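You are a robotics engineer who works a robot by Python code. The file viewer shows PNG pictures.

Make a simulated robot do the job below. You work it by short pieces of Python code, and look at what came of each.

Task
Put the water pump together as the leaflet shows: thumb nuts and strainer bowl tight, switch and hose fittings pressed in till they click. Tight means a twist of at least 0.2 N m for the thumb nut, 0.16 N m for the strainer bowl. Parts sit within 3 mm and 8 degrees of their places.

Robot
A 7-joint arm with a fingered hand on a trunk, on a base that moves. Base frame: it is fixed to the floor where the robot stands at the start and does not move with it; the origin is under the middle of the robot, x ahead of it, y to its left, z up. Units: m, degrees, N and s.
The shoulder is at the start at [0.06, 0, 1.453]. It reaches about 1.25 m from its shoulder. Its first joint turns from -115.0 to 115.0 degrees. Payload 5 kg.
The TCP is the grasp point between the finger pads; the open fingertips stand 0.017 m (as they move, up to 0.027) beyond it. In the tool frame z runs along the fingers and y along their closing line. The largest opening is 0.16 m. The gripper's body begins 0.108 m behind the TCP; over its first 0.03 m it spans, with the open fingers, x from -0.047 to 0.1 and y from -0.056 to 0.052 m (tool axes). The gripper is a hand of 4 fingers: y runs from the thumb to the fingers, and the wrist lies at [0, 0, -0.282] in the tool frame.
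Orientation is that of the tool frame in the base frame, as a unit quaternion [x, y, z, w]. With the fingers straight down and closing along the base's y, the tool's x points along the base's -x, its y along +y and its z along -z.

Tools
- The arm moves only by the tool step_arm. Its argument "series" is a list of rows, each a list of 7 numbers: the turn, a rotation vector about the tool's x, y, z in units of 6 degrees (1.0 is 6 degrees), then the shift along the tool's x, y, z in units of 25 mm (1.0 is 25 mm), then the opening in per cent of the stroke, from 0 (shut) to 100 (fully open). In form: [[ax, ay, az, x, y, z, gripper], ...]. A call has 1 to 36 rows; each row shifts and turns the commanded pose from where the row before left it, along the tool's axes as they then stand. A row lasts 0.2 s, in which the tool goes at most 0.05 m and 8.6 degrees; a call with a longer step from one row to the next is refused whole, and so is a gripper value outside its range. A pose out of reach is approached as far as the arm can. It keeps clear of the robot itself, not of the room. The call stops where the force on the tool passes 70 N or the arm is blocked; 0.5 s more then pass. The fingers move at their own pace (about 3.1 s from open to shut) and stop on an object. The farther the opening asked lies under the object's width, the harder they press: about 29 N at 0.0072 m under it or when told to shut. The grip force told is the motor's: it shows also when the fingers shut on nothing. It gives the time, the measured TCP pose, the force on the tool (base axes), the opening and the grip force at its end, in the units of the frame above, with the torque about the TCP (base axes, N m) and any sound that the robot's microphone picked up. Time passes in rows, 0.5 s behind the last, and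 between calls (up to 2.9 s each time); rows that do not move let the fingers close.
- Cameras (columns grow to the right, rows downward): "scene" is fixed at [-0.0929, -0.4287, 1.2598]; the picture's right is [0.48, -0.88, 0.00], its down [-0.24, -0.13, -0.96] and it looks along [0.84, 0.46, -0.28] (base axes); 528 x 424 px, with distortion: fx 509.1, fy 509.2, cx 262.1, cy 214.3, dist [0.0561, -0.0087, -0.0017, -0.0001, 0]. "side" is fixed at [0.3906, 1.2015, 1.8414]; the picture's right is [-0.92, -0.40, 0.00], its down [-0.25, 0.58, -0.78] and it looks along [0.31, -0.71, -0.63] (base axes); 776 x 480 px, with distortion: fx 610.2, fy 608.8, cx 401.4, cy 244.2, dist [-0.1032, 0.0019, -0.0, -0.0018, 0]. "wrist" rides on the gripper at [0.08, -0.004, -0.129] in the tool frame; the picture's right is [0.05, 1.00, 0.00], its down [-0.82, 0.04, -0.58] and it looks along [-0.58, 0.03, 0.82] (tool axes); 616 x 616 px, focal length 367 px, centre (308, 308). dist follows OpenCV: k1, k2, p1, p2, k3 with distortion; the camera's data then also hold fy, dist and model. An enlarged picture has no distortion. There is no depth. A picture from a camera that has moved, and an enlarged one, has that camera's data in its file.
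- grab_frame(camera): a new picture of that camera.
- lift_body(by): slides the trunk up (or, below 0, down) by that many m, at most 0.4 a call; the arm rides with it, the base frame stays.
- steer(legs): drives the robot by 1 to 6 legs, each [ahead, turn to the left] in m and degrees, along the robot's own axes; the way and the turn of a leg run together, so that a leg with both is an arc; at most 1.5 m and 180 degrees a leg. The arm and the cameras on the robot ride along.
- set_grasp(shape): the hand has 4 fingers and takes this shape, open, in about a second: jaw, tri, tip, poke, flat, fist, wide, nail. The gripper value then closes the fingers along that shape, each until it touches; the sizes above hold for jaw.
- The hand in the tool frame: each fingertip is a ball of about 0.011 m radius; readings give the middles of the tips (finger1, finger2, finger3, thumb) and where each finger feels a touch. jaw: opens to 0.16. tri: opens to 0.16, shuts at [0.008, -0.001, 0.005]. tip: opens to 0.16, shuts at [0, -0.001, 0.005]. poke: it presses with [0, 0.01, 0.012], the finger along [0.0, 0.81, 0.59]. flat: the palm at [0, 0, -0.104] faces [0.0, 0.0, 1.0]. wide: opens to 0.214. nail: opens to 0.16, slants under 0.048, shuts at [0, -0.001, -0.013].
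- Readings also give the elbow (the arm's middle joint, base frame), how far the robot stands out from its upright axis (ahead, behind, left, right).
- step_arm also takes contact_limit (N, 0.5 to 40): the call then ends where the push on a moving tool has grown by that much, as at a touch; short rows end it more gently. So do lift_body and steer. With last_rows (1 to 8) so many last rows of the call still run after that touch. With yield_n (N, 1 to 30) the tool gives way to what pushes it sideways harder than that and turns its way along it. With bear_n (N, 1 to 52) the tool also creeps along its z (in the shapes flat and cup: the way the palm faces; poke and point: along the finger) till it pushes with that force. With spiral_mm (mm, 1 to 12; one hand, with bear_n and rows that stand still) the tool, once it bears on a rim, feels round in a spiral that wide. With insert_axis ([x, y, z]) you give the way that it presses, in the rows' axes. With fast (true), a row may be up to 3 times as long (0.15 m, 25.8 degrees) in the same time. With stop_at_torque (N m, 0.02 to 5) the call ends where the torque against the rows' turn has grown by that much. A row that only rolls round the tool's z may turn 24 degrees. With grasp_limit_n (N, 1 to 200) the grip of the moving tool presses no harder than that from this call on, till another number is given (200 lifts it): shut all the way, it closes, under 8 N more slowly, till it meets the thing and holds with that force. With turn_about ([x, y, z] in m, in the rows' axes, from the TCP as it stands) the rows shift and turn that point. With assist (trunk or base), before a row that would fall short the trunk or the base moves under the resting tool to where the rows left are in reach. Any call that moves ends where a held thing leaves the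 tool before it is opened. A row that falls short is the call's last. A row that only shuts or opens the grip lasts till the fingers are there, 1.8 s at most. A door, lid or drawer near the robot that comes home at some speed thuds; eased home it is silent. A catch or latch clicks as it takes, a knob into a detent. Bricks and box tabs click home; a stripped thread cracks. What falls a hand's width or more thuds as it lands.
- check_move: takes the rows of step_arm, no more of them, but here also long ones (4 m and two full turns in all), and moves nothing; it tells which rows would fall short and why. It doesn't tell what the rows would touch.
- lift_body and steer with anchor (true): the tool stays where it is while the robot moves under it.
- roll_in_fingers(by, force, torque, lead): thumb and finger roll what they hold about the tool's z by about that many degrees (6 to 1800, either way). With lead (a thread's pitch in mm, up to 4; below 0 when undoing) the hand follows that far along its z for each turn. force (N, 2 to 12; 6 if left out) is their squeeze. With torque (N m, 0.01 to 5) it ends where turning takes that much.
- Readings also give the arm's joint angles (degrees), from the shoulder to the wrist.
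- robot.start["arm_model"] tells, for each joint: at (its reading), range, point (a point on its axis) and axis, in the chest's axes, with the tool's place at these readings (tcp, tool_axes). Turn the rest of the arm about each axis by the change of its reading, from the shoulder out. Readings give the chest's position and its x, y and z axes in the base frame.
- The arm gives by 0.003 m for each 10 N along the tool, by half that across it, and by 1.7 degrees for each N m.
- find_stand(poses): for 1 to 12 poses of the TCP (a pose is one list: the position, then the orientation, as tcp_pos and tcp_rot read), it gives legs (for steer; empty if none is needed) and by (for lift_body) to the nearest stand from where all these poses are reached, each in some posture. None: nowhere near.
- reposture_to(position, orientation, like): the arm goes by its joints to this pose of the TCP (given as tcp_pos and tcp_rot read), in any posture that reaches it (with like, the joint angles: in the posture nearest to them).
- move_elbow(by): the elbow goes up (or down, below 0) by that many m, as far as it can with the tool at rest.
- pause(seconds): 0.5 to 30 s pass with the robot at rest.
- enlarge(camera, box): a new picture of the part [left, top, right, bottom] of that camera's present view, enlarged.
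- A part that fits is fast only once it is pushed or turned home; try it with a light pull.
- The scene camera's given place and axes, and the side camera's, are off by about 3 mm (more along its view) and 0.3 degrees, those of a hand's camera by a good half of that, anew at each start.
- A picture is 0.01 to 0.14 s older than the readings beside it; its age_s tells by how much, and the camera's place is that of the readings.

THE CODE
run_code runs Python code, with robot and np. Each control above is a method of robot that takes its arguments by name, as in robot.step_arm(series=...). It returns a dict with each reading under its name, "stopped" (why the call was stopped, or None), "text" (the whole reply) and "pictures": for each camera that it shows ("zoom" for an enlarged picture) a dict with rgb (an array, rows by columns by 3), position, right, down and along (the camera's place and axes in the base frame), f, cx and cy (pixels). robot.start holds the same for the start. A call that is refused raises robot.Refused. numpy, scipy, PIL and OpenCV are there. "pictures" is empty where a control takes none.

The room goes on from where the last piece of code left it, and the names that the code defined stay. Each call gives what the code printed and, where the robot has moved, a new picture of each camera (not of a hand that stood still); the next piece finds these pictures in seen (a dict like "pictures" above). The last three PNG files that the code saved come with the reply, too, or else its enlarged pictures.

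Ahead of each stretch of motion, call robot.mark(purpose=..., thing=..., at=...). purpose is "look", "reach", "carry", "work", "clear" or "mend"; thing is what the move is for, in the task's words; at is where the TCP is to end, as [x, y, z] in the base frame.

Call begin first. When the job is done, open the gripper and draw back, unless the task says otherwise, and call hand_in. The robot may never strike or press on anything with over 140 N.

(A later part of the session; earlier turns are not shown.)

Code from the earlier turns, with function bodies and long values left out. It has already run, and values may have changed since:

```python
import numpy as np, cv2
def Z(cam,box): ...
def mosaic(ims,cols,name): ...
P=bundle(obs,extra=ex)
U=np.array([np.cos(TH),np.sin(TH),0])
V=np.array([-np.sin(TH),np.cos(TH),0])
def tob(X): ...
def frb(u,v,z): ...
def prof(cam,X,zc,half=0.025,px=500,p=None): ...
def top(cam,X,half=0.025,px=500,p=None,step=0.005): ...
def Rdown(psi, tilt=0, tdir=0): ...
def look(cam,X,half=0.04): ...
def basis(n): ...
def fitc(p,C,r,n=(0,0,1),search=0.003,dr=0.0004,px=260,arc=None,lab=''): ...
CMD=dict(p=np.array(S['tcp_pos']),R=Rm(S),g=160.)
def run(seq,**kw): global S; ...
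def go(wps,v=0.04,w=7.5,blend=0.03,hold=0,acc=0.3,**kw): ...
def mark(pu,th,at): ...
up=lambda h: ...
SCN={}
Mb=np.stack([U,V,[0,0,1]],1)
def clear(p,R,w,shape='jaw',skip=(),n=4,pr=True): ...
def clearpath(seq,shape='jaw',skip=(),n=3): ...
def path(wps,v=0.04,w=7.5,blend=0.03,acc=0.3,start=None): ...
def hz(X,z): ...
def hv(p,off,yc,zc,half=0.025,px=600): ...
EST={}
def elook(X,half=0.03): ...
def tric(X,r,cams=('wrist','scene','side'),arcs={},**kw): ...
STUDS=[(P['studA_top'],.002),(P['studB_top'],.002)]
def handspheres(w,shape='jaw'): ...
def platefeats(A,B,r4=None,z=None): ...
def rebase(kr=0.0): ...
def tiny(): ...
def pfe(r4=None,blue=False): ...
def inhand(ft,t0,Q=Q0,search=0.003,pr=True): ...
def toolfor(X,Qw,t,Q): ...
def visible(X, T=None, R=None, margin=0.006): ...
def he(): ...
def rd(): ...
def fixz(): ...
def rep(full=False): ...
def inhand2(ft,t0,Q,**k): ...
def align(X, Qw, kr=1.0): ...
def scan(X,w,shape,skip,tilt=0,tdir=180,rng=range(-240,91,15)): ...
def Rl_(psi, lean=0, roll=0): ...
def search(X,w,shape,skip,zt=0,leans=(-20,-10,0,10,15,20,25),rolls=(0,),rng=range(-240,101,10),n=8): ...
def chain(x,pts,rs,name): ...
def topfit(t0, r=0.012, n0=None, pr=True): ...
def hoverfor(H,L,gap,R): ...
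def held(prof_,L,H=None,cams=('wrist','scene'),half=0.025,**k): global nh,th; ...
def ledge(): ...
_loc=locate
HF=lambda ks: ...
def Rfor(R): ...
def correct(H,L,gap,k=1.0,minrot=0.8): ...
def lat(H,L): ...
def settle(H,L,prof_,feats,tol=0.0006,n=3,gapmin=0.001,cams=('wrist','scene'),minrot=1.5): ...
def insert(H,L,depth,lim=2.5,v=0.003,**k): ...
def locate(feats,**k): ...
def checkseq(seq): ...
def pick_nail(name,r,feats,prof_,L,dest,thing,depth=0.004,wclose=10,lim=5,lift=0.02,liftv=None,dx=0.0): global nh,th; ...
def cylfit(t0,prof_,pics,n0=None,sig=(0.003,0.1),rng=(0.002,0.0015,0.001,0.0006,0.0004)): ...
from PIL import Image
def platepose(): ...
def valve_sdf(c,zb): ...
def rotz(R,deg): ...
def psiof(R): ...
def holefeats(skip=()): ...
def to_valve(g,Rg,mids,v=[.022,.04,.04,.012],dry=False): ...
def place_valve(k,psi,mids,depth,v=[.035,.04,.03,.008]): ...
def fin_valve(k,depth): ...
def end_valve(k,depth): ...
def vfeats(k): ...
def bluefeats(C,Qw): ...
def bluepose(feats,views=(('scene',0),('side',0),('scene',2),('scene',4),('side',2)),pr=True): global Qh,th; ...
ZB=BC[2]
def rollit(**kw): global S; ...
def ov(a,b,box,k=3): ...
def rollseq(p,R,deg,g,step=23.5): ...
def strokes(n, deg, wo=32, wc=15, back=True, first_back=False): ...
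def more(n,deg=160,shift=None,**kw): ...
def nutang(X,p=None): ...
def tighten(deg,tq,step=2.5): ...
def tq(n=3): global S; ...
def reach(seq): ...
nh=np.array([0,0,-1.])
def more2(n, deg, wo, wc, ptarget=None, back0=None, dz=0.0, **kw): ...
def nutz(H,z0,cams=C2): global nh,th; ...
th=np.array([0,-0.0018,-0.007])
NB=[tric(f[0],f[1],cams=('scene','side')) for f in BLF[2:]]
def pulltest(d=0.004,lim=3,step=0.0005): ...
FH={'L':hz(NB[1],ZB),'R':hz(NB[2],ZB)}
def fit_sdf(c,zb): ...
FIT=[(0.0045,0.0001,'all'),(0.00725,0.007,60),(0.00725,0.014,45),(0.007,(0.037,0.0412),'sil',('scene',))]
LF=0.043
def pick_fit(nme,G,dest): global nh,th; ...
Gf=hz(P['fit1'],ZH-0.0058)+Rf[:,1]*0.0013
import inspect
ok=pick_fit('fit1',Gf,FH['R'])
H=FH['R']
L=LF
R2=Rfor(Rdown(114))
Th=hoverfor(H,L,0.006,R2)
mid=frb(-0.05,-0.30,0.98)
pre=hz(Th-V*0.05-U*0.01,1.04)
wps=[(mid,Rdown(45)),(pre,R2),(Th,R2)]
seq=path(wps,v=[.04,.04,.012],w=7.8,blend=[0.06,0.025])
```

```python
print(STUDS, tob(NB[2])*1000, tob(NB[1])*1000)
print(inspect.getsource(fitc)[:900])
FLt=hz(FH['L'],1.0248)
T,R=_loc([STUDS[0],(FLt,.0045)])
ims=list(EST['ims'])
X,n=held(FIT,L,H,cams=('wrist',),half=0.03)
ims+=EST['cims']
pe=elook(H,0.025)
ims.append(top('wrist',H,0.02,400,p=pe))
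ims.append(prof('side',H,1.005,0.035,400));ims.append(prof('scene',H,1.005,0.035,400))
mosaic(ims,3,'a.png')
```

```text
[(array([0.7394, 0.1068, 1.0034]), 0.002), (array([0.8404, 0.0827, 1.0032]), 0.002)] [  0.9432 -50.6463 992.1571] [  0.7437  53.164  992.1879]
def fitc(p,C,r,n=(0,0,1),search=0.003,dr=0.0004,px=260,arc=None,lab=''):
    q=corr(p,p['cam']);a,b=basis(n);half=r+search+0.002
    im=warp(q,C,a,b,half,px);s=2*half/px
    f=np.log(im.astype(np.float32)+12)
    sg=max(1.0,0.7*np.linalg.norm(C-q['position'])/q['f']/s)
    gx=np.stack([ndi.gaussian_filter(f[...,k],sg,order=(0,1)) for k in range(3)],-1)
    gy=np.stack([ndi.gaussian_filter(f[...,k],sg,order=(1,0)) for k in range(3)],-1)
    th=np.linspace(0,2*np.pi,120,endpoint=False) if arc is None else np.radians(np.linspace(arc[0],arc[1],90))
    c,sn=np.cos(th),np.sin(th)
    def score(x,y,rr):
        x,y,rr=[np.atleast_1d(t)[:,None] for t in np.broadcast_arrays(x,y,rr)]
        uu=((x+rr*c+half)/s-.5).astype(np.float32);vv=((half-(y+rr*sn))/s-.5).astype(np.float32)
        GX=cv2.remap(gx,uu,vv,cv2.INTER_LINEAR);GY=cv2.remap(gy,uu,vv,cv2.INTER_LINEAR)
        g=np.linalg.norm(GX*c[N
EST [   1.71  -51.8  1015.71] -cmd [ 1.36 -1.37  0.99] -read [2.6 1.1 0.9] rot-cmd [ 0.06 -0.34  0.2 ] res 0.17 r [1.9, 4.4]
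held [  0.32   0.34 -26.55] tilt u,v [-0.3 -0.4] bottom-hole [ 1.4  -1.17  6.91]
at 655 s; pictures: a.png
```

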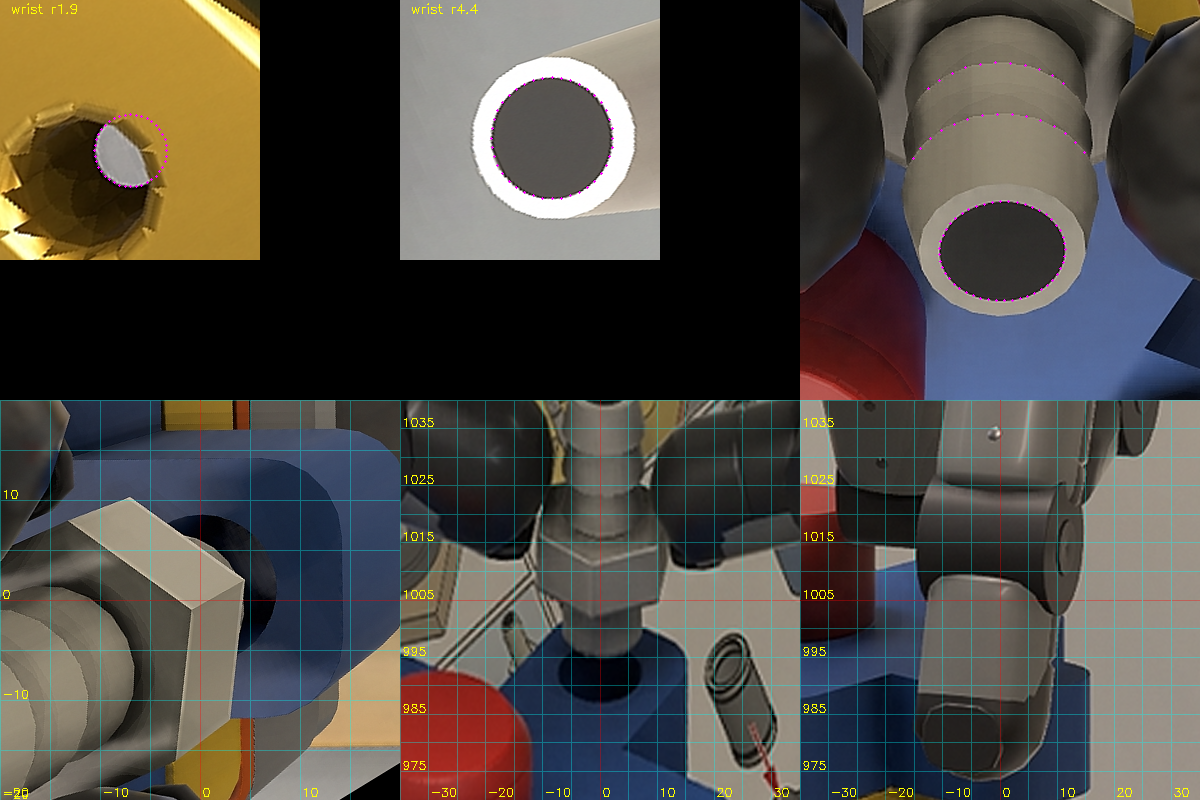

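```python
a_,b_=basis((0,0,1));print(a_,b_,-V,U)
off=np.degrees(np.arctan2(-V@b_,-V@a_));print(off)
arc=(off-35,off+110)
for rr in (0.0072,0.0075):
    f=fitc(elook(H,0.016),hz(H,0.9922),rr,arc=arc,dr=0.0003);print(np.round(Mb.T@(f['X']-H)*1000,2),f['r'])
T,R=_loc([STUDS[0],(FLt,.0045),(hz(H,.9922),f['r'],dict(arc=arc,dr=0.0001))])
ims=list(EST['ims'])
X,n=held(FIT,L,H,cams=('wrist',),half=0.03)
mosaic(ims,3,'a.png')
```

```text
[-0.2334 -0.9724  0.    ] [ 0.9724 -0.2334  0.    ] [-0.2334 -0.9724 -0.    ] [ 0.9724 -0.2334  0.    ]
-5.258451693206746e-16
[-0.71  2.88 -0.14] 0.0072299999999999994
[-0.75  2.96 -0.14] 0.00731
EST [   2.13  -54.05 1017.26] -cmd [ 1.78 -3.61  2.55] -read [ 3.  -1.1  2.5] rot-cmd [ 0.09 -0.28  0.04] res 1.39 r [1.9, 4.4, 7.2]
held [  0.33   0.34 -26.56] tilt u,v [-0.3 -0.6] bottom-hole [ 1.9  -3.28  8.48]
at 655 s; pictures: a.png
```

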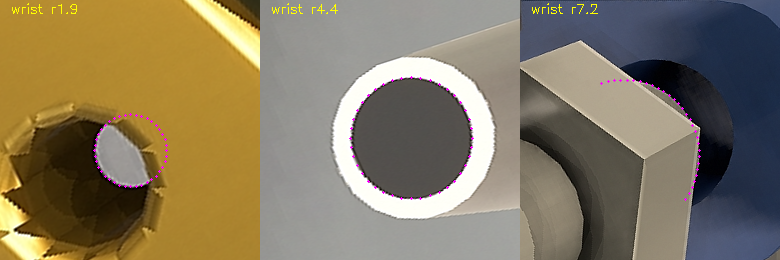

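```python
T,R=_loc([STUDS[0],(FLt,.0045)])
pe=elook(H,0.016)
f=fitc(pe,hz(H,0.9922)+U*0.001,0.0073,arc=(-35,100),dr=0.0003,search=0.0009,px=400);print(np.round(Mb.T@(f['X']-H)*1000,2),f['r'])
ims=[f['im']]
Hw=f['X'].copy()   # hole as the wrist camera sees it in this estimate
X,n=held(FIT,L,Hw,cams=('wrist',),half=0.03)
# the side camera sees hole and spigot together
ps=look('side',H+up(0.01),0.03)
fs_=fitc(ps,hz(H,0.9922),0.0073,dr=0.0002,search=0.002,px=400);print('side hole',np.round(Mb.T@(fs_['X']-H)*1000,2),fs_['r']);ims.append(fs_['im'])
ims.append(prof('side',H,1.003,0.02,400,p=ps))
mosaic(ims,3,'a.png')
```

```text
EST [   1.7   -51.71 1015.62] -cmd [ 1.36 -1.28  0.91] -read [2.6 1.2 0.8] rot-cmd [ 0.06 -0.34  0.21] res 0.17 r [1.9, 4.4]
[ 1.07 -0.1  -0.14] 0.00742
held [  0.32   0.36 -26.56] tilt u,v [-0.2 -0.4] bottom-hole [ 0.29 -0.99  6.99]
side hole [ 0.03  0.01 -0.14] 0.00724
at 655 s; pictures: a.png
```

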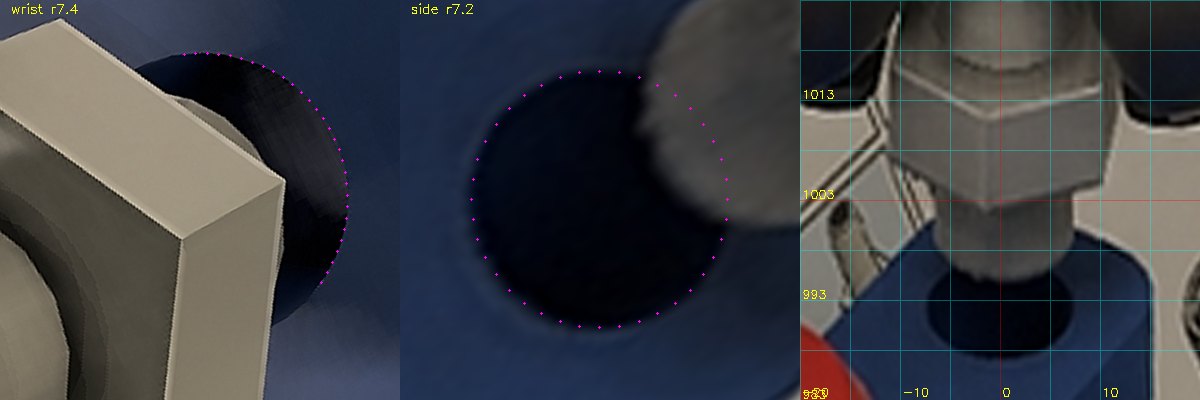

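```python
Tn,Rn=correct(Hw,L,0.0025)
go([(Tn,Rn)],v=0.003,contact_limit=3)
def meas_fit():
    global Hw
    T,R=_loc([STUDS[0],(FLt,.0045)]);ims=list(EST['ims'])
    pe=elook(H,0.016)
    f=fitc(pe,Hw,0.0074,arc=(-20,95),dr=0.0002,search=0.0009,px=400);print(np.round(Mb.T@(f['X']-H)*1000,2),f['r'])
    Hw=f['X'].copy();X,n=held(FIT,L,Hw,cams=('wrist',),half=0.03)
    mosaic([f['im'],prof('side',H,1.0,0.02,400),top('wrist',H,0.016,400,p=pe)]+ims,3,'a.png')
meas_fit()
```

```text
move [-0.29  0.99 -4.49] [0. 0. 0.]
t 655.6 tcp [  -0.6  -50.9 1010.8] err [-2.  -0.2 -0.3] [ 0.06 -0.26  0.05] F [1.0, 0.6, -0.1] M [0.02, 0.01, 0.02] w 0.016 ff 6.8 elbow [-0.2  -0.33  1.6 ]
    fingertips: [[0.0307, 0.0983, 0.0035], [-0.0001, 0.0194, -0.0116], [-0.03, 0.0944, 0.0044], [0.0004, -0.0228, -0.0142]]
    touch: [-, [0.0011, 0.0124, -0.0026], -, [0.0012, -0.0132, -0.0024]]
    joint angles: [65.2, 70.3, 52.5, 122.2, -90.1, 49.4, -144.3]
EST [   1.67  -50.72 1010.99] -cmd [ 0.26  0.01 -0.14] -read [2.2 0.2 0.2] rot-cmd [ 0.11 -0.37  0.51] res 0.14 r [1.9, 4.5]
[ 1.11 -0.21 -0.14] 0.0074
held [  0.32   0.36 -26.54] tilt u,v [-0.3 -0.5] bottom-hole [0.23 0.2  2.33]
at 656 s; pictures: scene, wrist, side, a.png
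```

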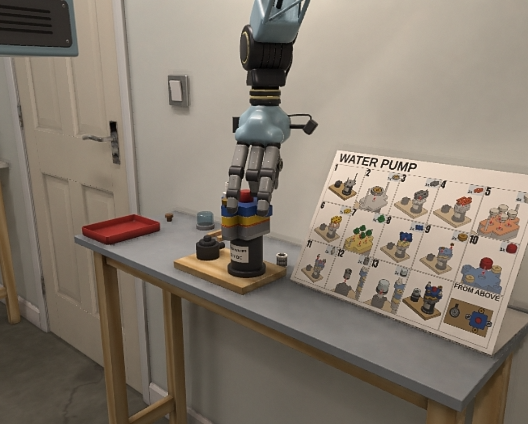

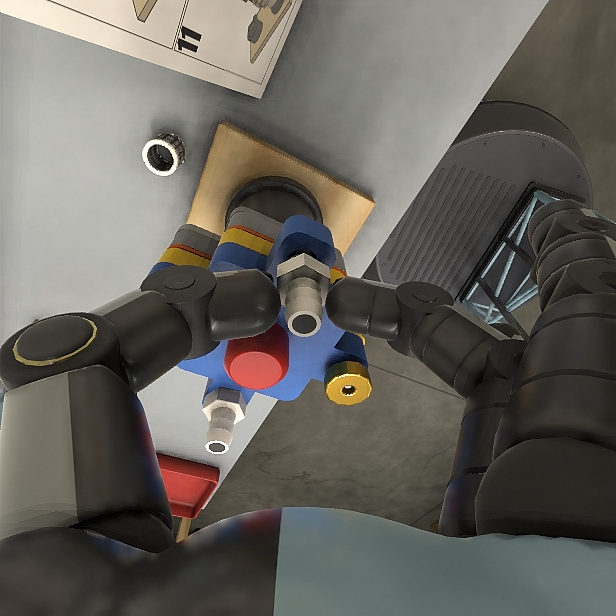

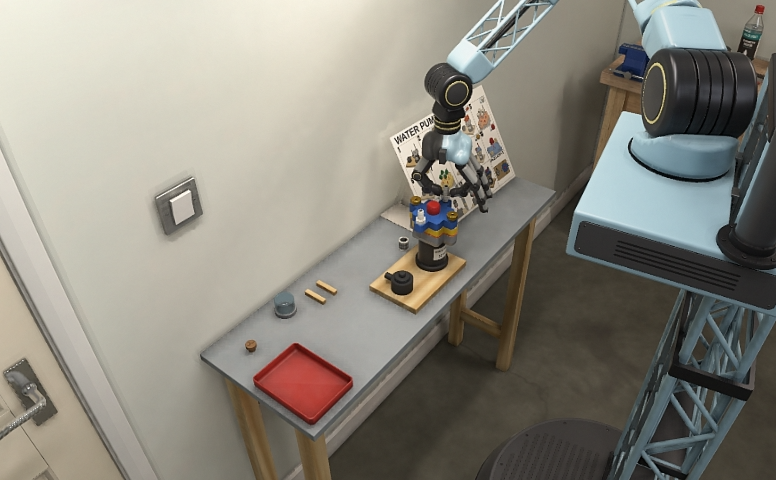

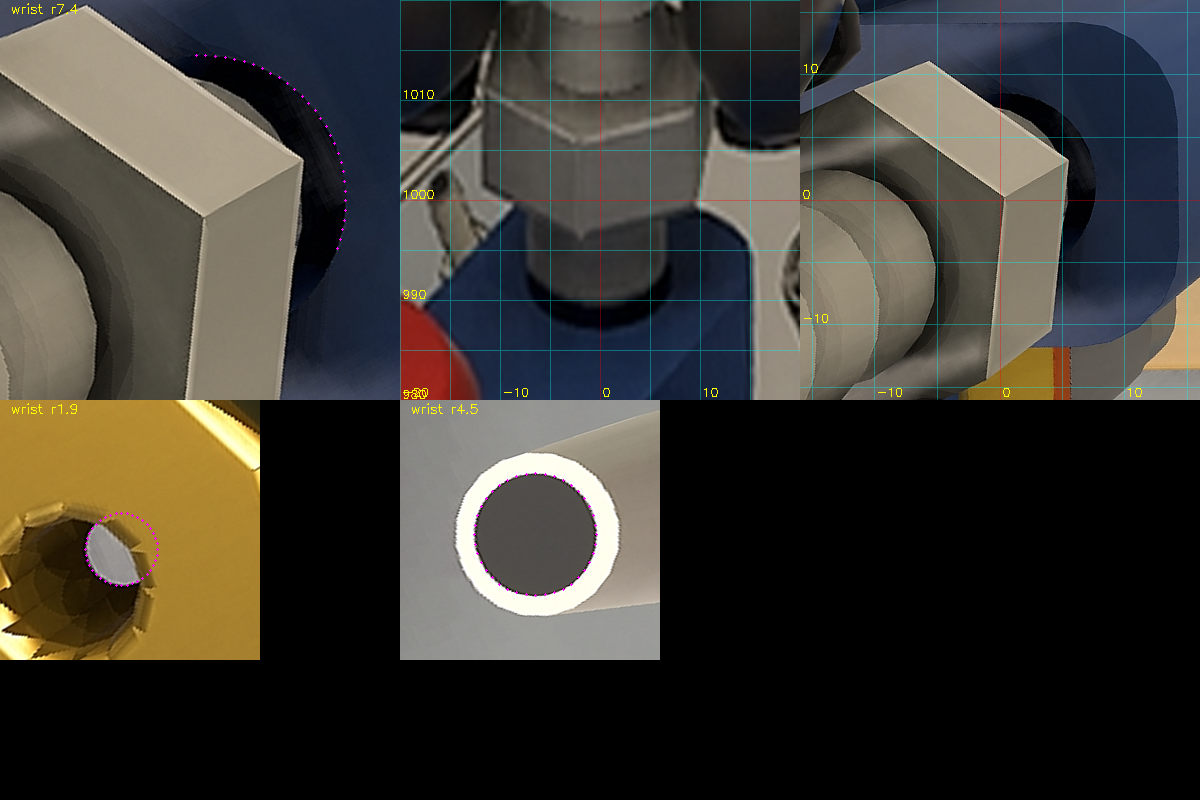

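```python
mark('work','hose fitting',CMD['p']-up(0.014))
insert(Hw,L,0.013,lim=9,v=0.003)
T,R=_loc([STUDS[0],(FLt,.0045)])
X,n=held(FIT,L,Hw,cams=('wrist',),half=0.03);print(tob(X)*1000)
mosaic([prof('side',H,1.0,0.025,500),EST['cims'][0]],2,'a.png')
```

```text
t 657.1 tcp [ -0.4 -51.6 998.1] err [-1.9 -0.7  2.4] [-0.04 -0.21  0.21] F [-0.6, -0.2, 6.2] M [-0.02, -0.01, -0.03] w 0.017 ff 7.2 elbow [-0.19 -0.33  1.59]
    fingertips: [[0.0307, 0.0983, 0.0035], [-0.0004, 0.0183, -0.0127], [-0.03, 0.0944, 0.0044], [0.0004, -0.0228, -0.0142]]
    touch: [-, [0.0012, 0.0122, -0.0031], -, [0.0008, -0.0132, -0.0028]]
    joint angles: [64.8, 71.4, 51.7, 121.6, -91.5, 49.2, -143.8]
    heard: snap
EST [  1.92 -51.2  998.2 ] -cmd [ 0.42 -0.35  2.54] -read [2.3 0.4 0.1] rot-cmd [ 0.08 -0.35  0.8 ] res 0.18 r [1.9, 4.4]
held [  0.04   0.23 -26.89] tilt u,v [-0.2  0.3] bottom-hole [  0.46  -0.59 -10.11]
[   2.3589  -51.1908 1025.0905]
at 657 s; pictures: scene, wrist, side, a.png
```

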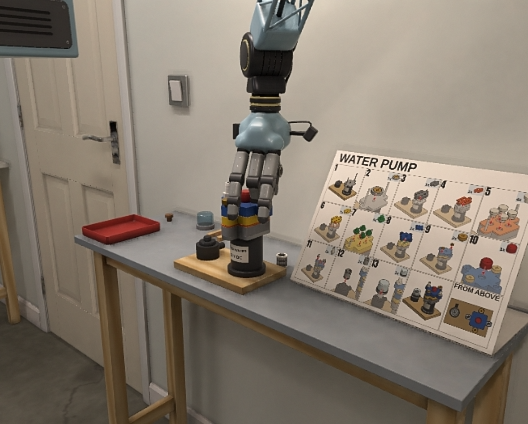

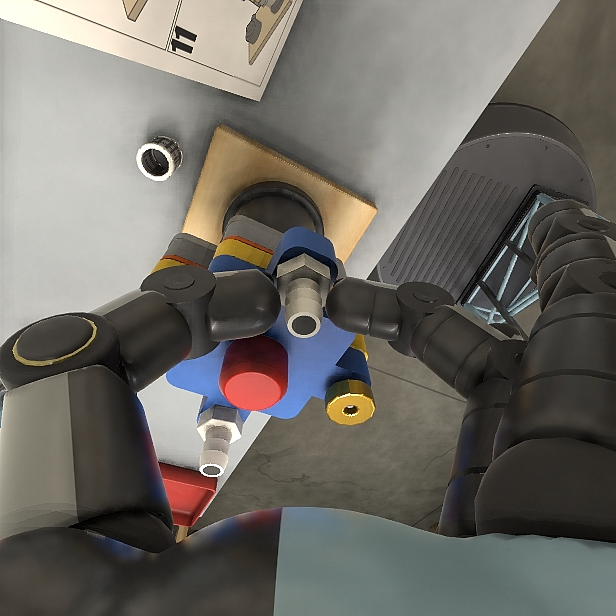

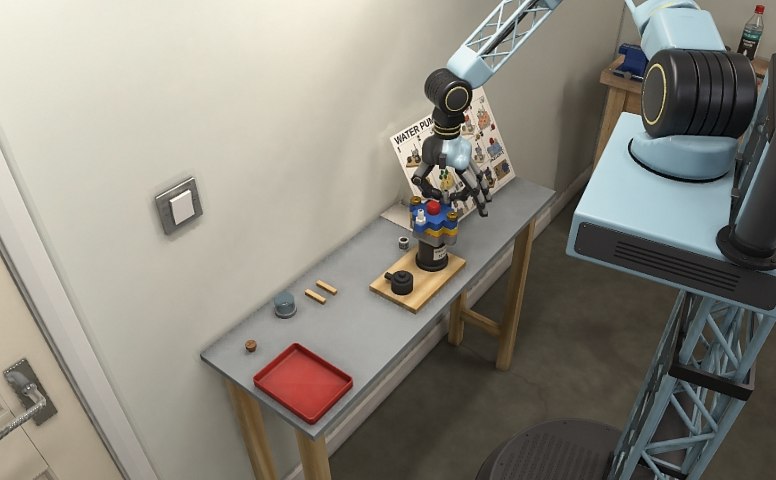

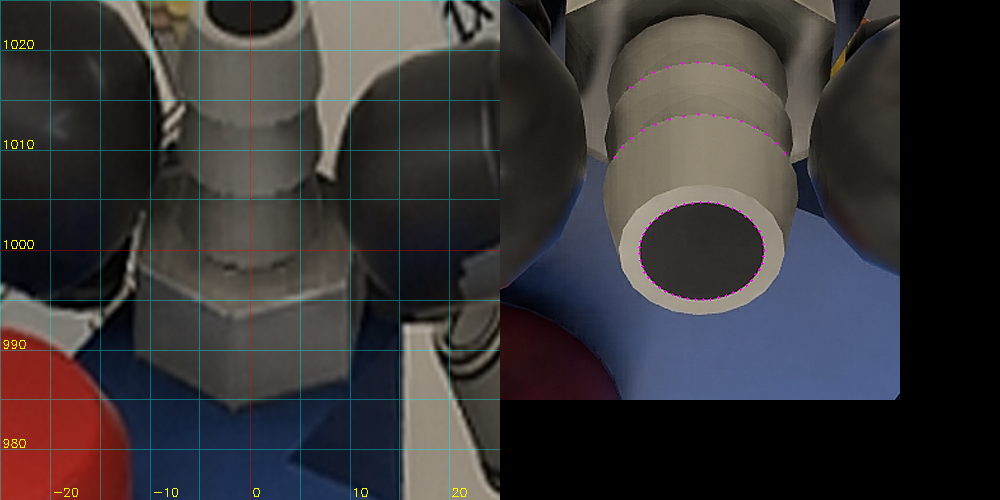

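```python
pulltest(d=0.0045,lim=10,step=0.00075)
T,R=_loc([STUDS[0],(FLt,.0045)])
X,n=held(FIT,L,Hw,cams=('wrist',),half=0.03);print(tob(X)*1000)
tiny()
```

```text
t 658.7 tcp [ -2.  -50.9 999.7] err [-3.5 -0.1 -0.5] [ 0.12 -0.16  0.21] F [-0.2, 0.0, -3.7] M [0.01, 0.0, 0.02] w 0.0154 ff 7.6 elbow [-0.2  -0.33  1.59]
    fingertips: [[0.0307, 0.0983, 0.0035], [-0.0006, 0.0176, -0.0119], [-0.03, 0.0944, 0.0044], [0.0, -0.0216, -0.0132]]
    touch: [-, [0.0009, 0.0113, -0.0022], -, [0.0011, -0.0129, -0.0022]]
    joint angles: [64.9, 71.2, 51.7, 121.7, -91.2, 49.2, -143.9]
EST [  1.64 -51.28 999.33] -cmd [ 0.13 -0.42 -0.84] -read [ 3.6 -0.3 -0.4] rot-cmd [ 0.11 -0.27  0.7 ] res 0.17 r [1.9, 4.5]
held [  0.07   0.05 -25.85] tilt u,v [-0.1  0.4] bottom-hole [  0.29  -0.65 -10.03]
[   2.2611  -51.2326 1025.166 ]
at 659 s; pictures: scene, wrist, side, z.png
```

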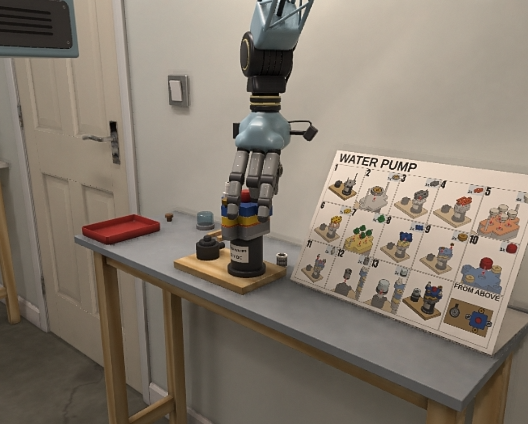

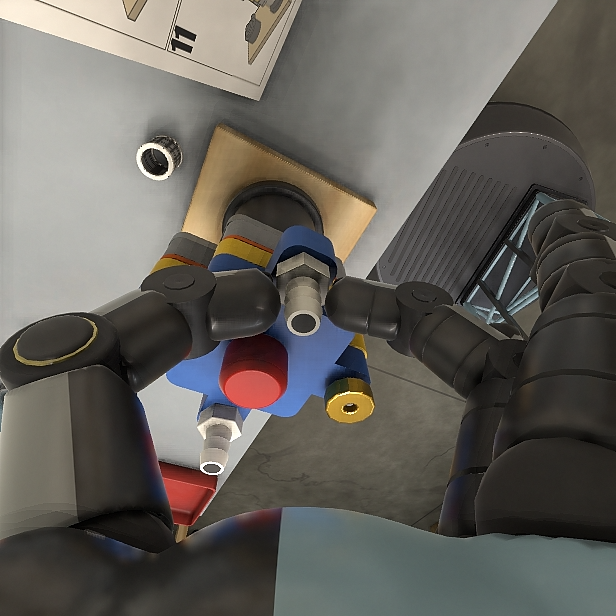

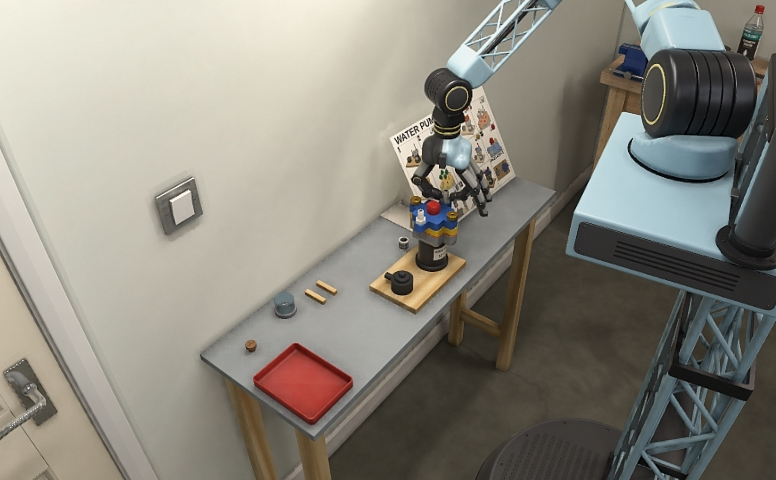

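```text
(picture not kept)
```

```python
SCN['FR']=fit_sdf(tob(FH['R']),ZB)
z=Z('scene',[318,255,428,335]);Image.fromarray(z['rgb']).resize((1100,800)).save('b.png')
EST['ims']=[]
Xs=tric(P['screen'],0.0096,dr=0.0004)
ims=list(EST['ims'])
ims+=[prof('scene',Xs,0.835,0.025,400),prof('side',Xs,0.835,0.025,400),top('wrist',Xs,0.025,400,p=elook(Xs,0.03))]
Xp=P['strainer']
ims+=[prof('scene',Xp,0.865,0.04,400),prof('side',Xp,0.865,0.04,400),top('side',Xp,0.04,400)]
mosaic(ims,3,'a.png')
```

```text
tri [100.44 -13.9  849.24] res [0.8  0.17 0.69] r [np.float64(9.56), np.float64(9.2), np.float64(9.36)] tool [   8.19 -109.04  147.4 ]
at 659 s; pictures: b.png, a.png
```

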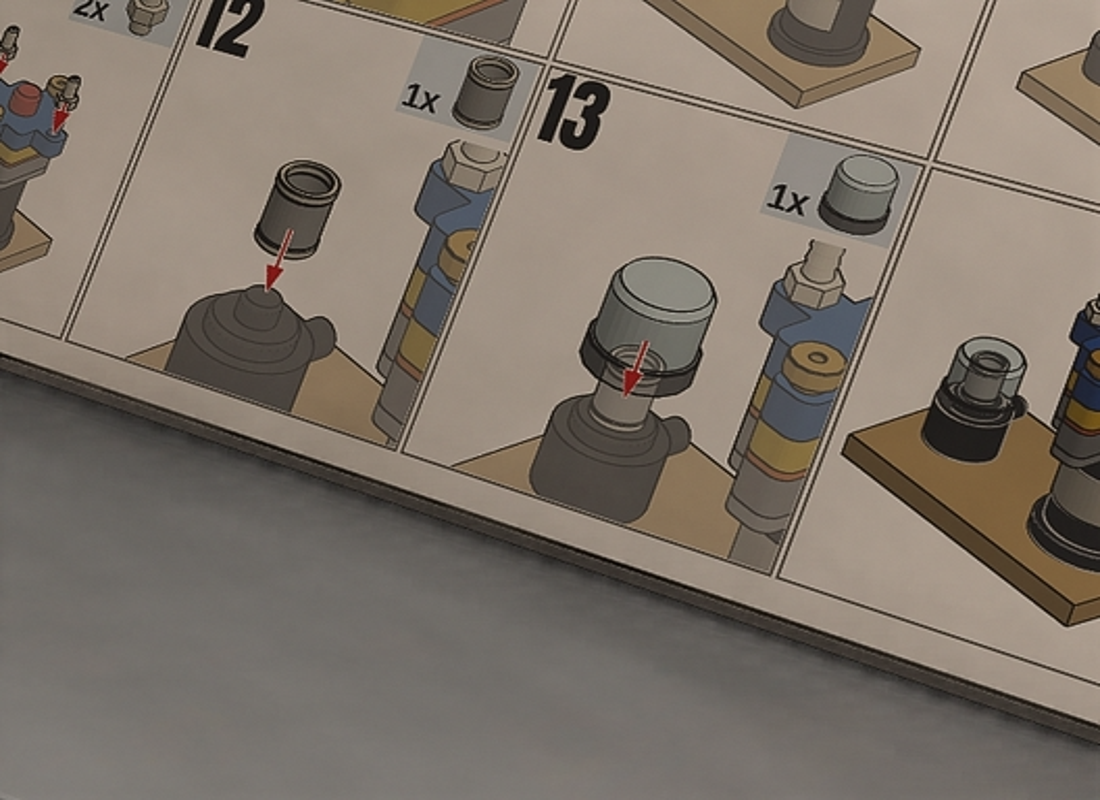

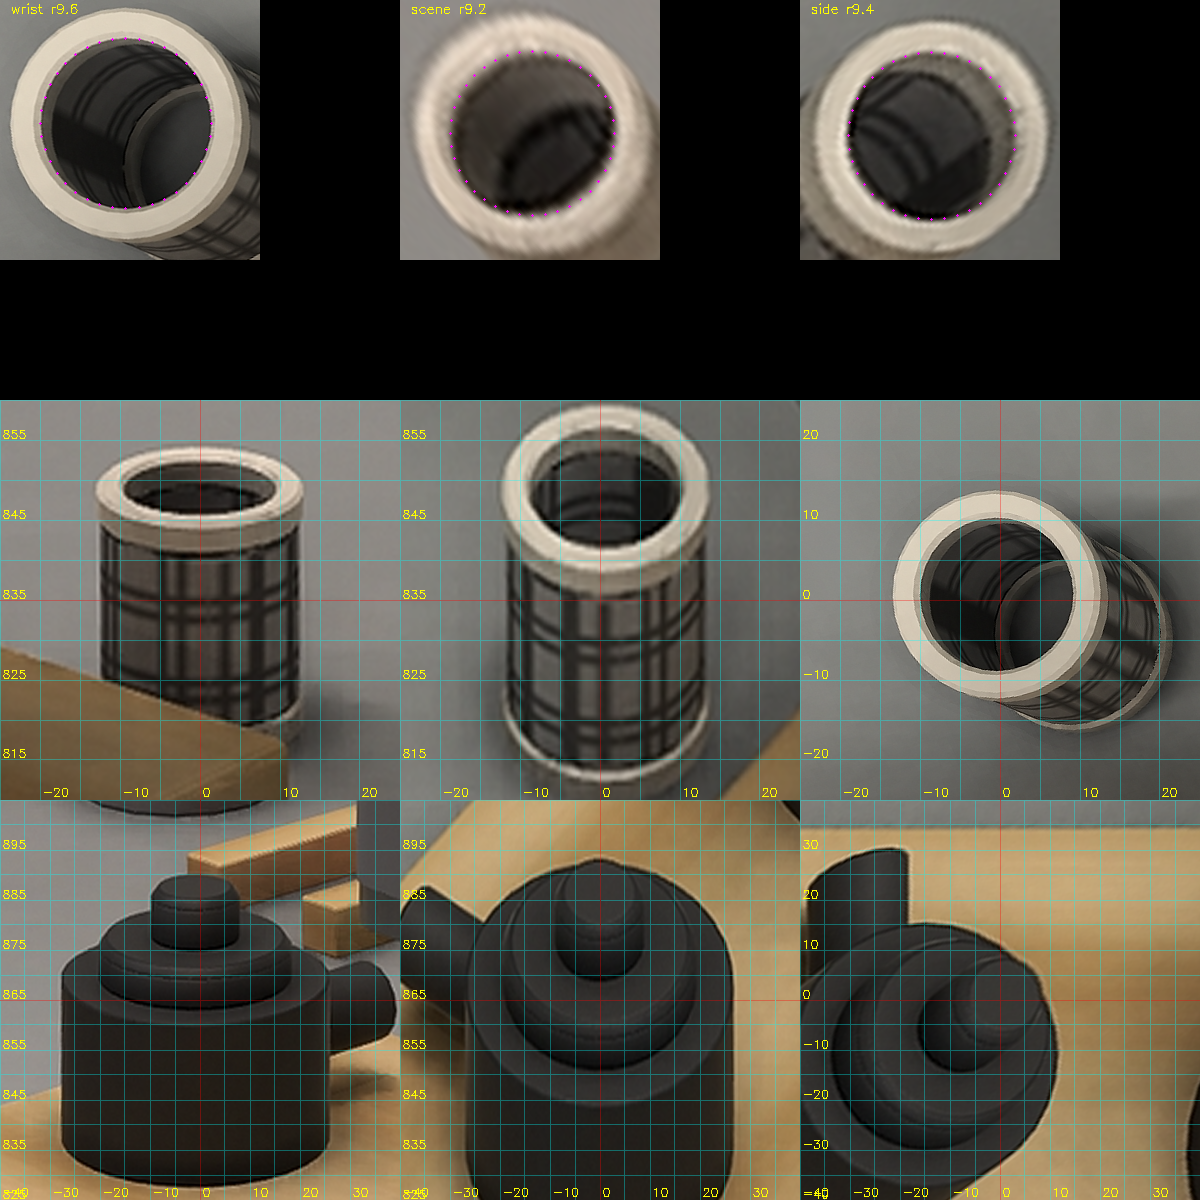

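```python
P['screen']=Xs.copy()
sp,nm=handspheres(30,'nail');print(sorted(set(nm)))
Xg=Xs-up(0.006)
import time;t0=time.time()
print('nail');search(Xg,28,'nail',skip=('screen',),zt=-0.002,leans=(-45,-35,-25,-15,0,15,25,35,45),rolls=(0,),rng=range(-270,90,10),n=12)
print('tip');search(Xs-up(0.008),34,'tip',skip=('screen',),zt=0.005,leans=(-45,-35,-25,-15,0,15,25,35,45),rolls=(0,),rng=range(-270,90,10),n=12)
print(time.time()-t0)
```

```text
['box', 'cam', 'f1_0', 'f1_1', 'f1_2', 'f2_0', 'f2_1', 'f2_2', 'f3_0', 'f3_1', 'f3_2', 'palm', 'sq0', 'sq1', 'sq2', 'th_0', 'th_1', 'th_2', 'wrist']
nail
   (20, -15, 0, [(1.9, 'board', 'sq2'), (2.1, 'table', 'sq2')])
   (-150, 15, 0, [(-0.9, 'leafbase', 'sq2'), (1.5, 'bluep', 'palm')])
   (-130, 25, 0, [(-2.7, 'table', 'sq2'), (-1.5, 'wall', 'wrist')])
   (-120, 25, 0, [(-2.7, 'table', 'sq2'), (1.3, 'stack', 'palm')])
   (10, -15, 0, [(-4.2, 'nutB', 'cam'), (-3.7, 'bluep', 'cam')])
   (-190, 15, 0, [(-4.5, 'leaflet', 'f2_0'), (-0.9, 'leafbase', 'sq2')])
   (-140, 15, 0, [(-4.8, 'stack', 'palm'), (-4.7, 'bluep', 'palm')])
   (30, -15, 0, [(-6.1, 'board', 'sq2'), (-0.0, 'stack', 'sq0')])
   (-160, 15, 0, [(-7.2, 'leaflet', 'f3_0'), (-0.9, 'leafbase', 'sq2')])
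   (-60, -15, 0, [(-7.3, 'leaflet', 'palm'), (-1.8, 'bluep', 'cam')])
   (-110, 25, 0, [(-6.4, 'stack', 'palm'), (-5.7, 'bluep', 'palm')])
   (-120, 35, 0, [(-6.9, 'table', 'sq2'), (-6.5, 'wall', 'wrist')])
tip
   (20, -15, 0, [(3.5, 'nutB', 'cam'), (4.7, 'bluep', 'cam')])
   (30, -15, 0, [(3.3, 'stack', 'f1_0'), (4.3, 'bluep', 'palm')])
   (-150, 15, 0, [(1.4, 'leaflet', 'f3_0'), (3.2, 'bluep', 'palm')])
   (-190, 15, 0, [(-1.2, 'leaflet', 'f2_0'), (1.0, 'wall', 'cam')])
   (-140, 15, 0, [(-3.2, 'bluep', 'palm'), (-2.9, 'stack', 'palm')])
   (10, -15, 0, [(-4.2, 'nutB', 'cam'), (-1.3, 'bluep', 'cam')])
   (-130, 25, 0, [(-3.4, 'wall', 'wrist'), (-3.0, 'board', 'nail')])
   (-200, 15, 0, [(-4.9, 'leaflet', 'f2_0'), (5.8, 'wall', 'cam')])
   (-120, 25, 0, [(-4.9, 'board', 'nail'), (2.5, 'wall', 'f1_2')])
   (40, -15, 0, [(-6.2, 'flange', 'f1_0'), (-4.9, 'stack', 'f1_0')])
   (-110, 25, 0, [(-5.5, 'board', 'th_2'), (-3.7, 'bluep', 'palm')])
   (-110, 35, 0, [(-5.5, 'board', 'th_2'), (-1.1, 'wall', 'f1_2')])
2.9801831245422363
at 659 s; pictures: none, as the robot has not moved
```

```python
from scipy.optimize import minimize
def cost(x,shape,w,zt,d):
    R=Rl_(*x[:3]);c=clear(Xs-up(d)-R[:,2]*zt+R[:,1]*0.001,R,w,shape,skip=('screen',),n=3)
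    return -c[0][0]+max(0,abs(x[2])-10)*2+abs(x[2])*0.1
rng_=np.random.default_rng(0)
for shp,w,zt,d in (('nail',27,-0.002,0.006),('tip',33,0.005,0.007)):
    cand=[(cost(x,shp,w,zt,d),tuple(x)) for x in np.c_[rng_.uniform(-270,90,3000),rng_.uniform(-45,45,3000),rng_.uniform(-10,10,3000)]]
    cand.sort();res=[]
    for c,x in cand[:14]:
        s=minimize(cost,x,args=(shp,w,zt,d),method='Nelder-Mead',options=dict(initial_simplex=np.array(x)+np.r_[np.zeros((1,3)),np.diag([5,3,3])],maxfev=120))
        R=Rl_(*s.x);res.append((round(s.fun,1),np.round(s.x,1).tolist(),clear(Xs-up(d)-R[:,2]*zt+R[:,1]*0.001,R,w,shp,skip=('screen',),n=4)))
    res.sort();print(shp)
    for r in res: print('  ',r)
# slices of the obstacle model
uu,vv=np.meshgrid(np.arange(0.25,-0.1,-0.001),np.arange(0.2,-0.2,-0.001),indexing='ij');ims=[]
for z in (0.828,0.87,0.93,0.96,0.985,1.003):
    Xb=np.c_[uu.ravel(),vv.ravel(),np.full(uu.size,z)];d=np.min([f(Xb) for f in SCN.values()],0).reshape(uu.shape)
    im=np.repeat(((d>0)*200+30).astype(np.uint8)[...,None],3,2).copy();cv2.putText(im,str(z),(5,340),0,.5,(255,0,0),1);cv2.circle(im,(214,150),13,(0,0,255),1);ims.append(im)
mosaic(ims,3,'a.png')
```

```text
nail
   (np.float64(-6.8), [-147.9, 18.9, -5.9], [(7.4, 'board', 'th_1'), (7.4, 'leafbase', 'sq2'), (7.4, 'stack', 'palm'), (8.1, 'bluep', 'palm')])
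   (np.float64(-6.8), [-142.9, 20.7, -4.8], [(7.3, 'board', 'th_1'), (7.3, 'leafbase', 'sq2'), (7.3, 'stack', 'palm'), (7.3, 'table', 'sq2')])
   (np.float64(-6.8), [-142.9, 20.7, -4.8], [(7.3, 'board', 'th_1'), (7.3, 'leafbase', 'sq2'), (7.3, 'stack', 'palm'), (7.3, 'table', 'sq2')])
   (np.float64(-6.7), [-142.9, 20.7, -4.7], [(7.2, 'leafbase', 'sq2'), (7.2, 'stack', 'palm'), (7.2, 'table', 'sq2'), (7.4, 'board', 'th_1')])
   (np.float64(-6.7), [-142.9, 20.7, -4.7], [(7.2, 'leafbase', 'sq2'), (7.2, 'stack', 'palm'), (7.2, 'table', 'sq2'), (7.4, 'board', 'th_1')])
   (np.float64(-6.7), [-142.9, 20.8, -4.7], [(7.2, 'leafbase', 'sq2'), (7.2, 'table', 'sq2'), (7.3, 'board', 'th_1'), (7.4, 'stack', 'palm')])
   (np.float64(-6.7), [-142.9, 20.8, -4.7], [(7.2, 'leafbase', 'sq2'), (7.2, 'table', 'sq2'), (7.3, 'board', 'th_1'), (7.4, 'stack', 'palm')])
   (np.float64(-6.7), [-142.8, 20.7, -4.7], [(7.2, 'stack', 'palm'), (7.2, 'table', 'sq2'), (7.3, 'board', 'th_1'), (7.3, 'leafbase', 'sq2')])
   (np.float64(-6.7), [-142.7, 20.9, -4.8], [(7.2, 'board', 'th_1'), (7.2, 'table', 'sq2'), (7.4, 'leafbase', 'sq2'), (7.4, 'stack', 'palm')])
   (np.float64(-6.6), [-145.9, 19.6, -5.5], [(7.2, 'board', 'th_1'), (7.2, 'leafbase', 'sq2'), (7.2, 'stack', 'palm'), (7.9, 'bluep', 'palm')])
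   (np.float64(-6.6), [-142.9, 20.6, -4.6], [(7.1, 'leafbase', 'sq2'), (7.1, 'stack', 'palm'), (7.1, 'table', 'sq2'), (7.4, 'board', 'th_1')])
   (np.float64(-6.5), [-143.0, 20.5, -4.5], [(6.9, 'leafbase', 'sq2'), (6.9, 'stack', 'palm'), (6.9, 'table', 'sq2'), (7.5, 'bluep', 'palm')])
   (np.float64(-6.5), [-143.0, 20.6, -4.6], [(7.0, 'leafbase', 'sq2'), (7.0, 'table', 'sq2'), (7.2, 'stack', 'palm'), (7.5, 'board', 'th_1')])
   (np.float64(-5.4), [-142.9, 19.9, -3.6], [(5.8, 'leafbase', 'sq2'), (5.8, 'stack', 'palm'), (5.8, 'table', 'sq2'), (6.2, 'bluep', 'palm')])
tip
   (np.float64(-7.0), [23.8, -14.6, -0.6], [(7.1, 'bluep', 'palm'), (7.1, 'nutB', 'cam'), (7.1, 'strbody', 'f1_2'), (7.1, 'table', 'nail')])
   (np.float64(-7.0), [24.1, -14.7, -0.5], [(7.0, 'nutB', 'cam'), (7.0, 'strbody', 'f1_2'), (7.1, 'bluep', 'palm'), (7.1, 'table', 'nail')])
   (np.float64(-7.0), [24.1, -14.6, -0.5], [(7.0, 'bluep', 'palm'), (7.0, 'nutB', 'cam'), (7.0, 'strbody', 'f1_2'), (7.1, 'stack', 'f1_0')])
   (np.float64(-7.0), [24.2, -14.8, -0.5], [(7.0, 'nutB', 'cam'), (7.0, 'strbody', 'f1_2'), (7.1, 'table', 'nail'), (7.4, 'bluep', 'palm')])
   (np.float64(-7.0), [24.5, -15.2, -0.4], [(7.0, 'nutB', 'cam'), (7.0, 'strbody', 'f1_2'), (7.0, 'wall', 'wrist'), (7.1, 'table', 'nail')])
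   (np.float64(-7.0), [24.5, -15.1, -0.5], [(7.0, 'nutB', 'cam'), (7.0, 'strbody', 'f1_2'), (7.1, 'table', 'nail'), (7.4, 'wall', 'wrist')])
   (np.float64(-7.0), [25.5, -15.3, -0.5], [(7.0, 'strbody', 'f1_2'), (7.0, 'wall', 'wrist'), (7.1, 'table', 'nail'), (7.3, 'stack', 'f1_0')])
   (np.float64(-7.0), [26.7, -15.6, -0.0], [(7.0, 'board', 'f3_2'), (7.0, 'stack', 'f1_0'), (7.0, 'strbody', 'f1_2'), (7.3, 'table', 'nail')])
   (np.float64(-5.0), [-149.0, 17.2, -0.9], [(5.1, 'leaflet', 'f3_0'), (5.1, 'wall', 'wrist'), (5.2, 'board', 'th_2'), (6.8, 'table', 'nail')])
   (np.float64(-4.9), [-147.9, 16.6, 0.0], [(4.9, 'board', 'nail'), (5.1, 'leaflet', 'f3_0'), (5.6, 'bluep', 'palm'), (5.9, 'stack', 'palm')])
   (np.float64(-4.9), [-147.8, 16.4, -0.0], [(4.9, 'board', 'nail'), (4.9, 'leaflet', 'f3_0'), (5.2, 'bluep', 'palm'), (5.5, 'stack', 'palm')])
   (np.float64(-4.7), [-147.5, 16.9, 0.0], [(4.7, 'board', 'nail'), (4.7, 'wall', 'wrist'), (6.0, 'leaflet', 'f3_0'), (6.2, 'bluep', 'palm')])
   (np.float64(-4.1), [-146.0, 17.0, -0.0], [(4.1, 'board', 'nail'), (5.3, 'bluep', 'palm'), (5.6, 'stack', 'palm'), (6.0, 'wall', 'wrist')])
   (np.float64(-2.4), [-190.1, 12.7, -7.4], [(3.1, 'bluep', 'box'), (3.1, 'leaflet', 'f2_0'), (3.1, 'wall', 'cam'), (3.6, 'table', 'nail')])
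at 659 s; pictures: a.png
```

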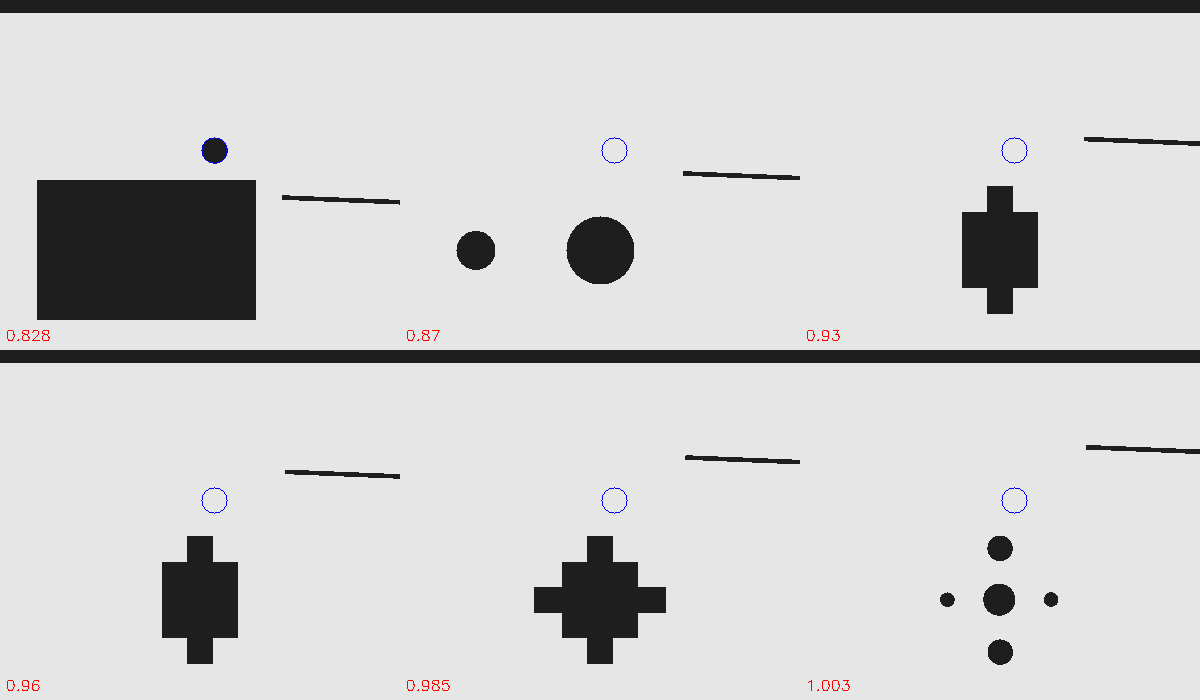

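```python
for shp,w,zt,d in (('jaw',34,0.005,0.007),):
    cand=[(cost(x,shp,w,zt,d),tuple(x)) for x in np.c_[rng_.uniform(-270,90,3000),rng_.uniform(-35,35,3000),rng_.uniform(-10,10,3000)]]
    cand.sort();res=[]
    for c,x in cand[:14]:
        s=minimize(cost,x,args=(shp,w,zt,d),method='Nelder-Mead',options=dict(initial_simplex=np.array(x)+np.r_[np.zeros((1,3)),np.diag([5,3,3])],maxfev=120))
        R=Rl_(*s.x);res.append((round(s.fun,1),np.round(s.x,1).tolist(),clear(Xs-up(d)-R[:,2]*zt+R[:,1]*0.001,R,w,shp,skip=('screen',),n=4)))
    res.sort();print(shp)
    for r in res: print('  ',r)
sp,nm=handspheres(27,'nail')
for k in ('wrist','cam','box','palm'):
    a=sp[[n==k for n in nm]]*1000;print(k,len(a),np.round(a.min(0)),np.round(a.max(0)))
print(np.round(sp[[n=='wrist' for n in nm]]*1000))
```

```text
jaw
   (np.float64(-2.6), [-175.4, 14.5, -6.9], [(3.3, 'bluep', 'box'), (3.3, 'leaflet', 'f3_0'), (3.3, 'wall', 'cam'), (3.6, 'table', 'nail')])
   (np.float64(-2.5), [-161.1, 15.8, -7.4], [(3.2, 'bluep', 'box'), (3.2, 'leaflet', 'f3_0'), (3.2, 'table', 'nail'), (4.8, 'nutB', 'box')])
   (np.float64(-2.4), [-162.3, 15.8, -7.6], [(3.2, 'bluep', 'box'), (3.2, 'leaflet', 'f3_0'), (3.3, 'table', 'nail'), (4.7, 'nutB', 'box')])
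   (np.float64(-2.3), [-158.9, 15.6, -6.7], [(3.0, 'bluep', 'box'), (3.0, 'leaflet', 'f3_0'), (3.0, 'table', 'nail'), (5.0, 'nutB', 'box')])
   (np.float64(-2.2), [-179.6, 13.8, -4.0], [(2.6, 'board', 'nail'), (2.6, 'leaflet', 'f3_0'), (2.6, 'wall', 'cam'), (2.7, 'bluep', 'box')])
   (np.float64(-2.2), [-179.2, 13.9, -4.3], [(2.6, 'leaflet', 'f3_0'), (2.6, 'wall', 'cam'), (2.8, 'bluep', 'box'), (2.8, 'board', 'nail')])
   (np.float64(-2.2), [-157.4, 15.3, -6.1], [(2.8, 'bluep', 'box'), (2.8, 'table', 'nail'), (2.9, 'leaflet', 'f3_0'), (5.3, 'nutB', 'box')])
   (np.float64(-2.2), [-153.5, 15.5, -6.1], [(2.8, 'bluep', 'box'), (2.8, 'table', 'nail'), (5.0, 'leaflet', 'f3_0'), (5.4, 'board', 'th_2')])
   (np.float64(-2.2), [-151.8, 16.4, -7.7], [(3.0, 'bluep', 'box'), (3.0, 'table', 'nail'), (4.4, 'board', 'th_2'), (4.9, 'nutB', 'box')])
   (np.float64(-2.2), [-150.3, 16.7, -8.0], [(3.0, 'bluep', 'box'), (3.0, 'table', 'nail'), (3.7, 'board', 'th_2'), (4.9, 'nutB', 'box')])
   (np.float64(-2.1), [-149.2, 15.8, -6.5], [(2.8, 'bluep', 'box'), (2.8, 'table', 'nail'), (3.5, 'board', 'th_2'), (4.4, 'stack', 'palm')])
   (np.float64(-2.1), [-147.1, 15.8, -6.3], [(2.7, 'bluep', 'palm'), (2.7, 'board', 'th_2'), (2.7, 'stack', 'palm'), (2.7, 'table', 'nail')])
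   (np.float64(-2.0), [-200.1, 12.7, -8.3], [(2.8, 'board', 'nail'), (2.8, 'leaflet', 'f2_0'), (2.8, 'wall', 'wrist'), (3.0, 'table', 'nail')])
   (np.float64(-2.0), [-194.6, 12.8, -8.2], [(2.8, 'board', 'nail'), (2.8, 'leaflet', 'f2_0'), (2.8, 'wall', 'cam'), (3.0, 'table', 'nail')])
wrist 5 [   0.    0. -330.   32.] [   0.    0. -190.   55.]
cam 2 [  65.   -4. -145.   12.] [  85.   -4. -140.   18.]
box 2 [ -55.    0. -148.   12.] [ -55.    0. -128.   12.]
palm 18 [ -30.  -37. -150.   20.] [  30.   33. -125.   20.]
[[   0.    0. -190.   32.]
 [   0.    0. -220.   42.]
 [   0.    0. -260.   50.]
 [   0.    0. -290.   55.]
 [   0.    0. -330.   50.]]
at 659 s; pictures: none, as the robot has not moved
```

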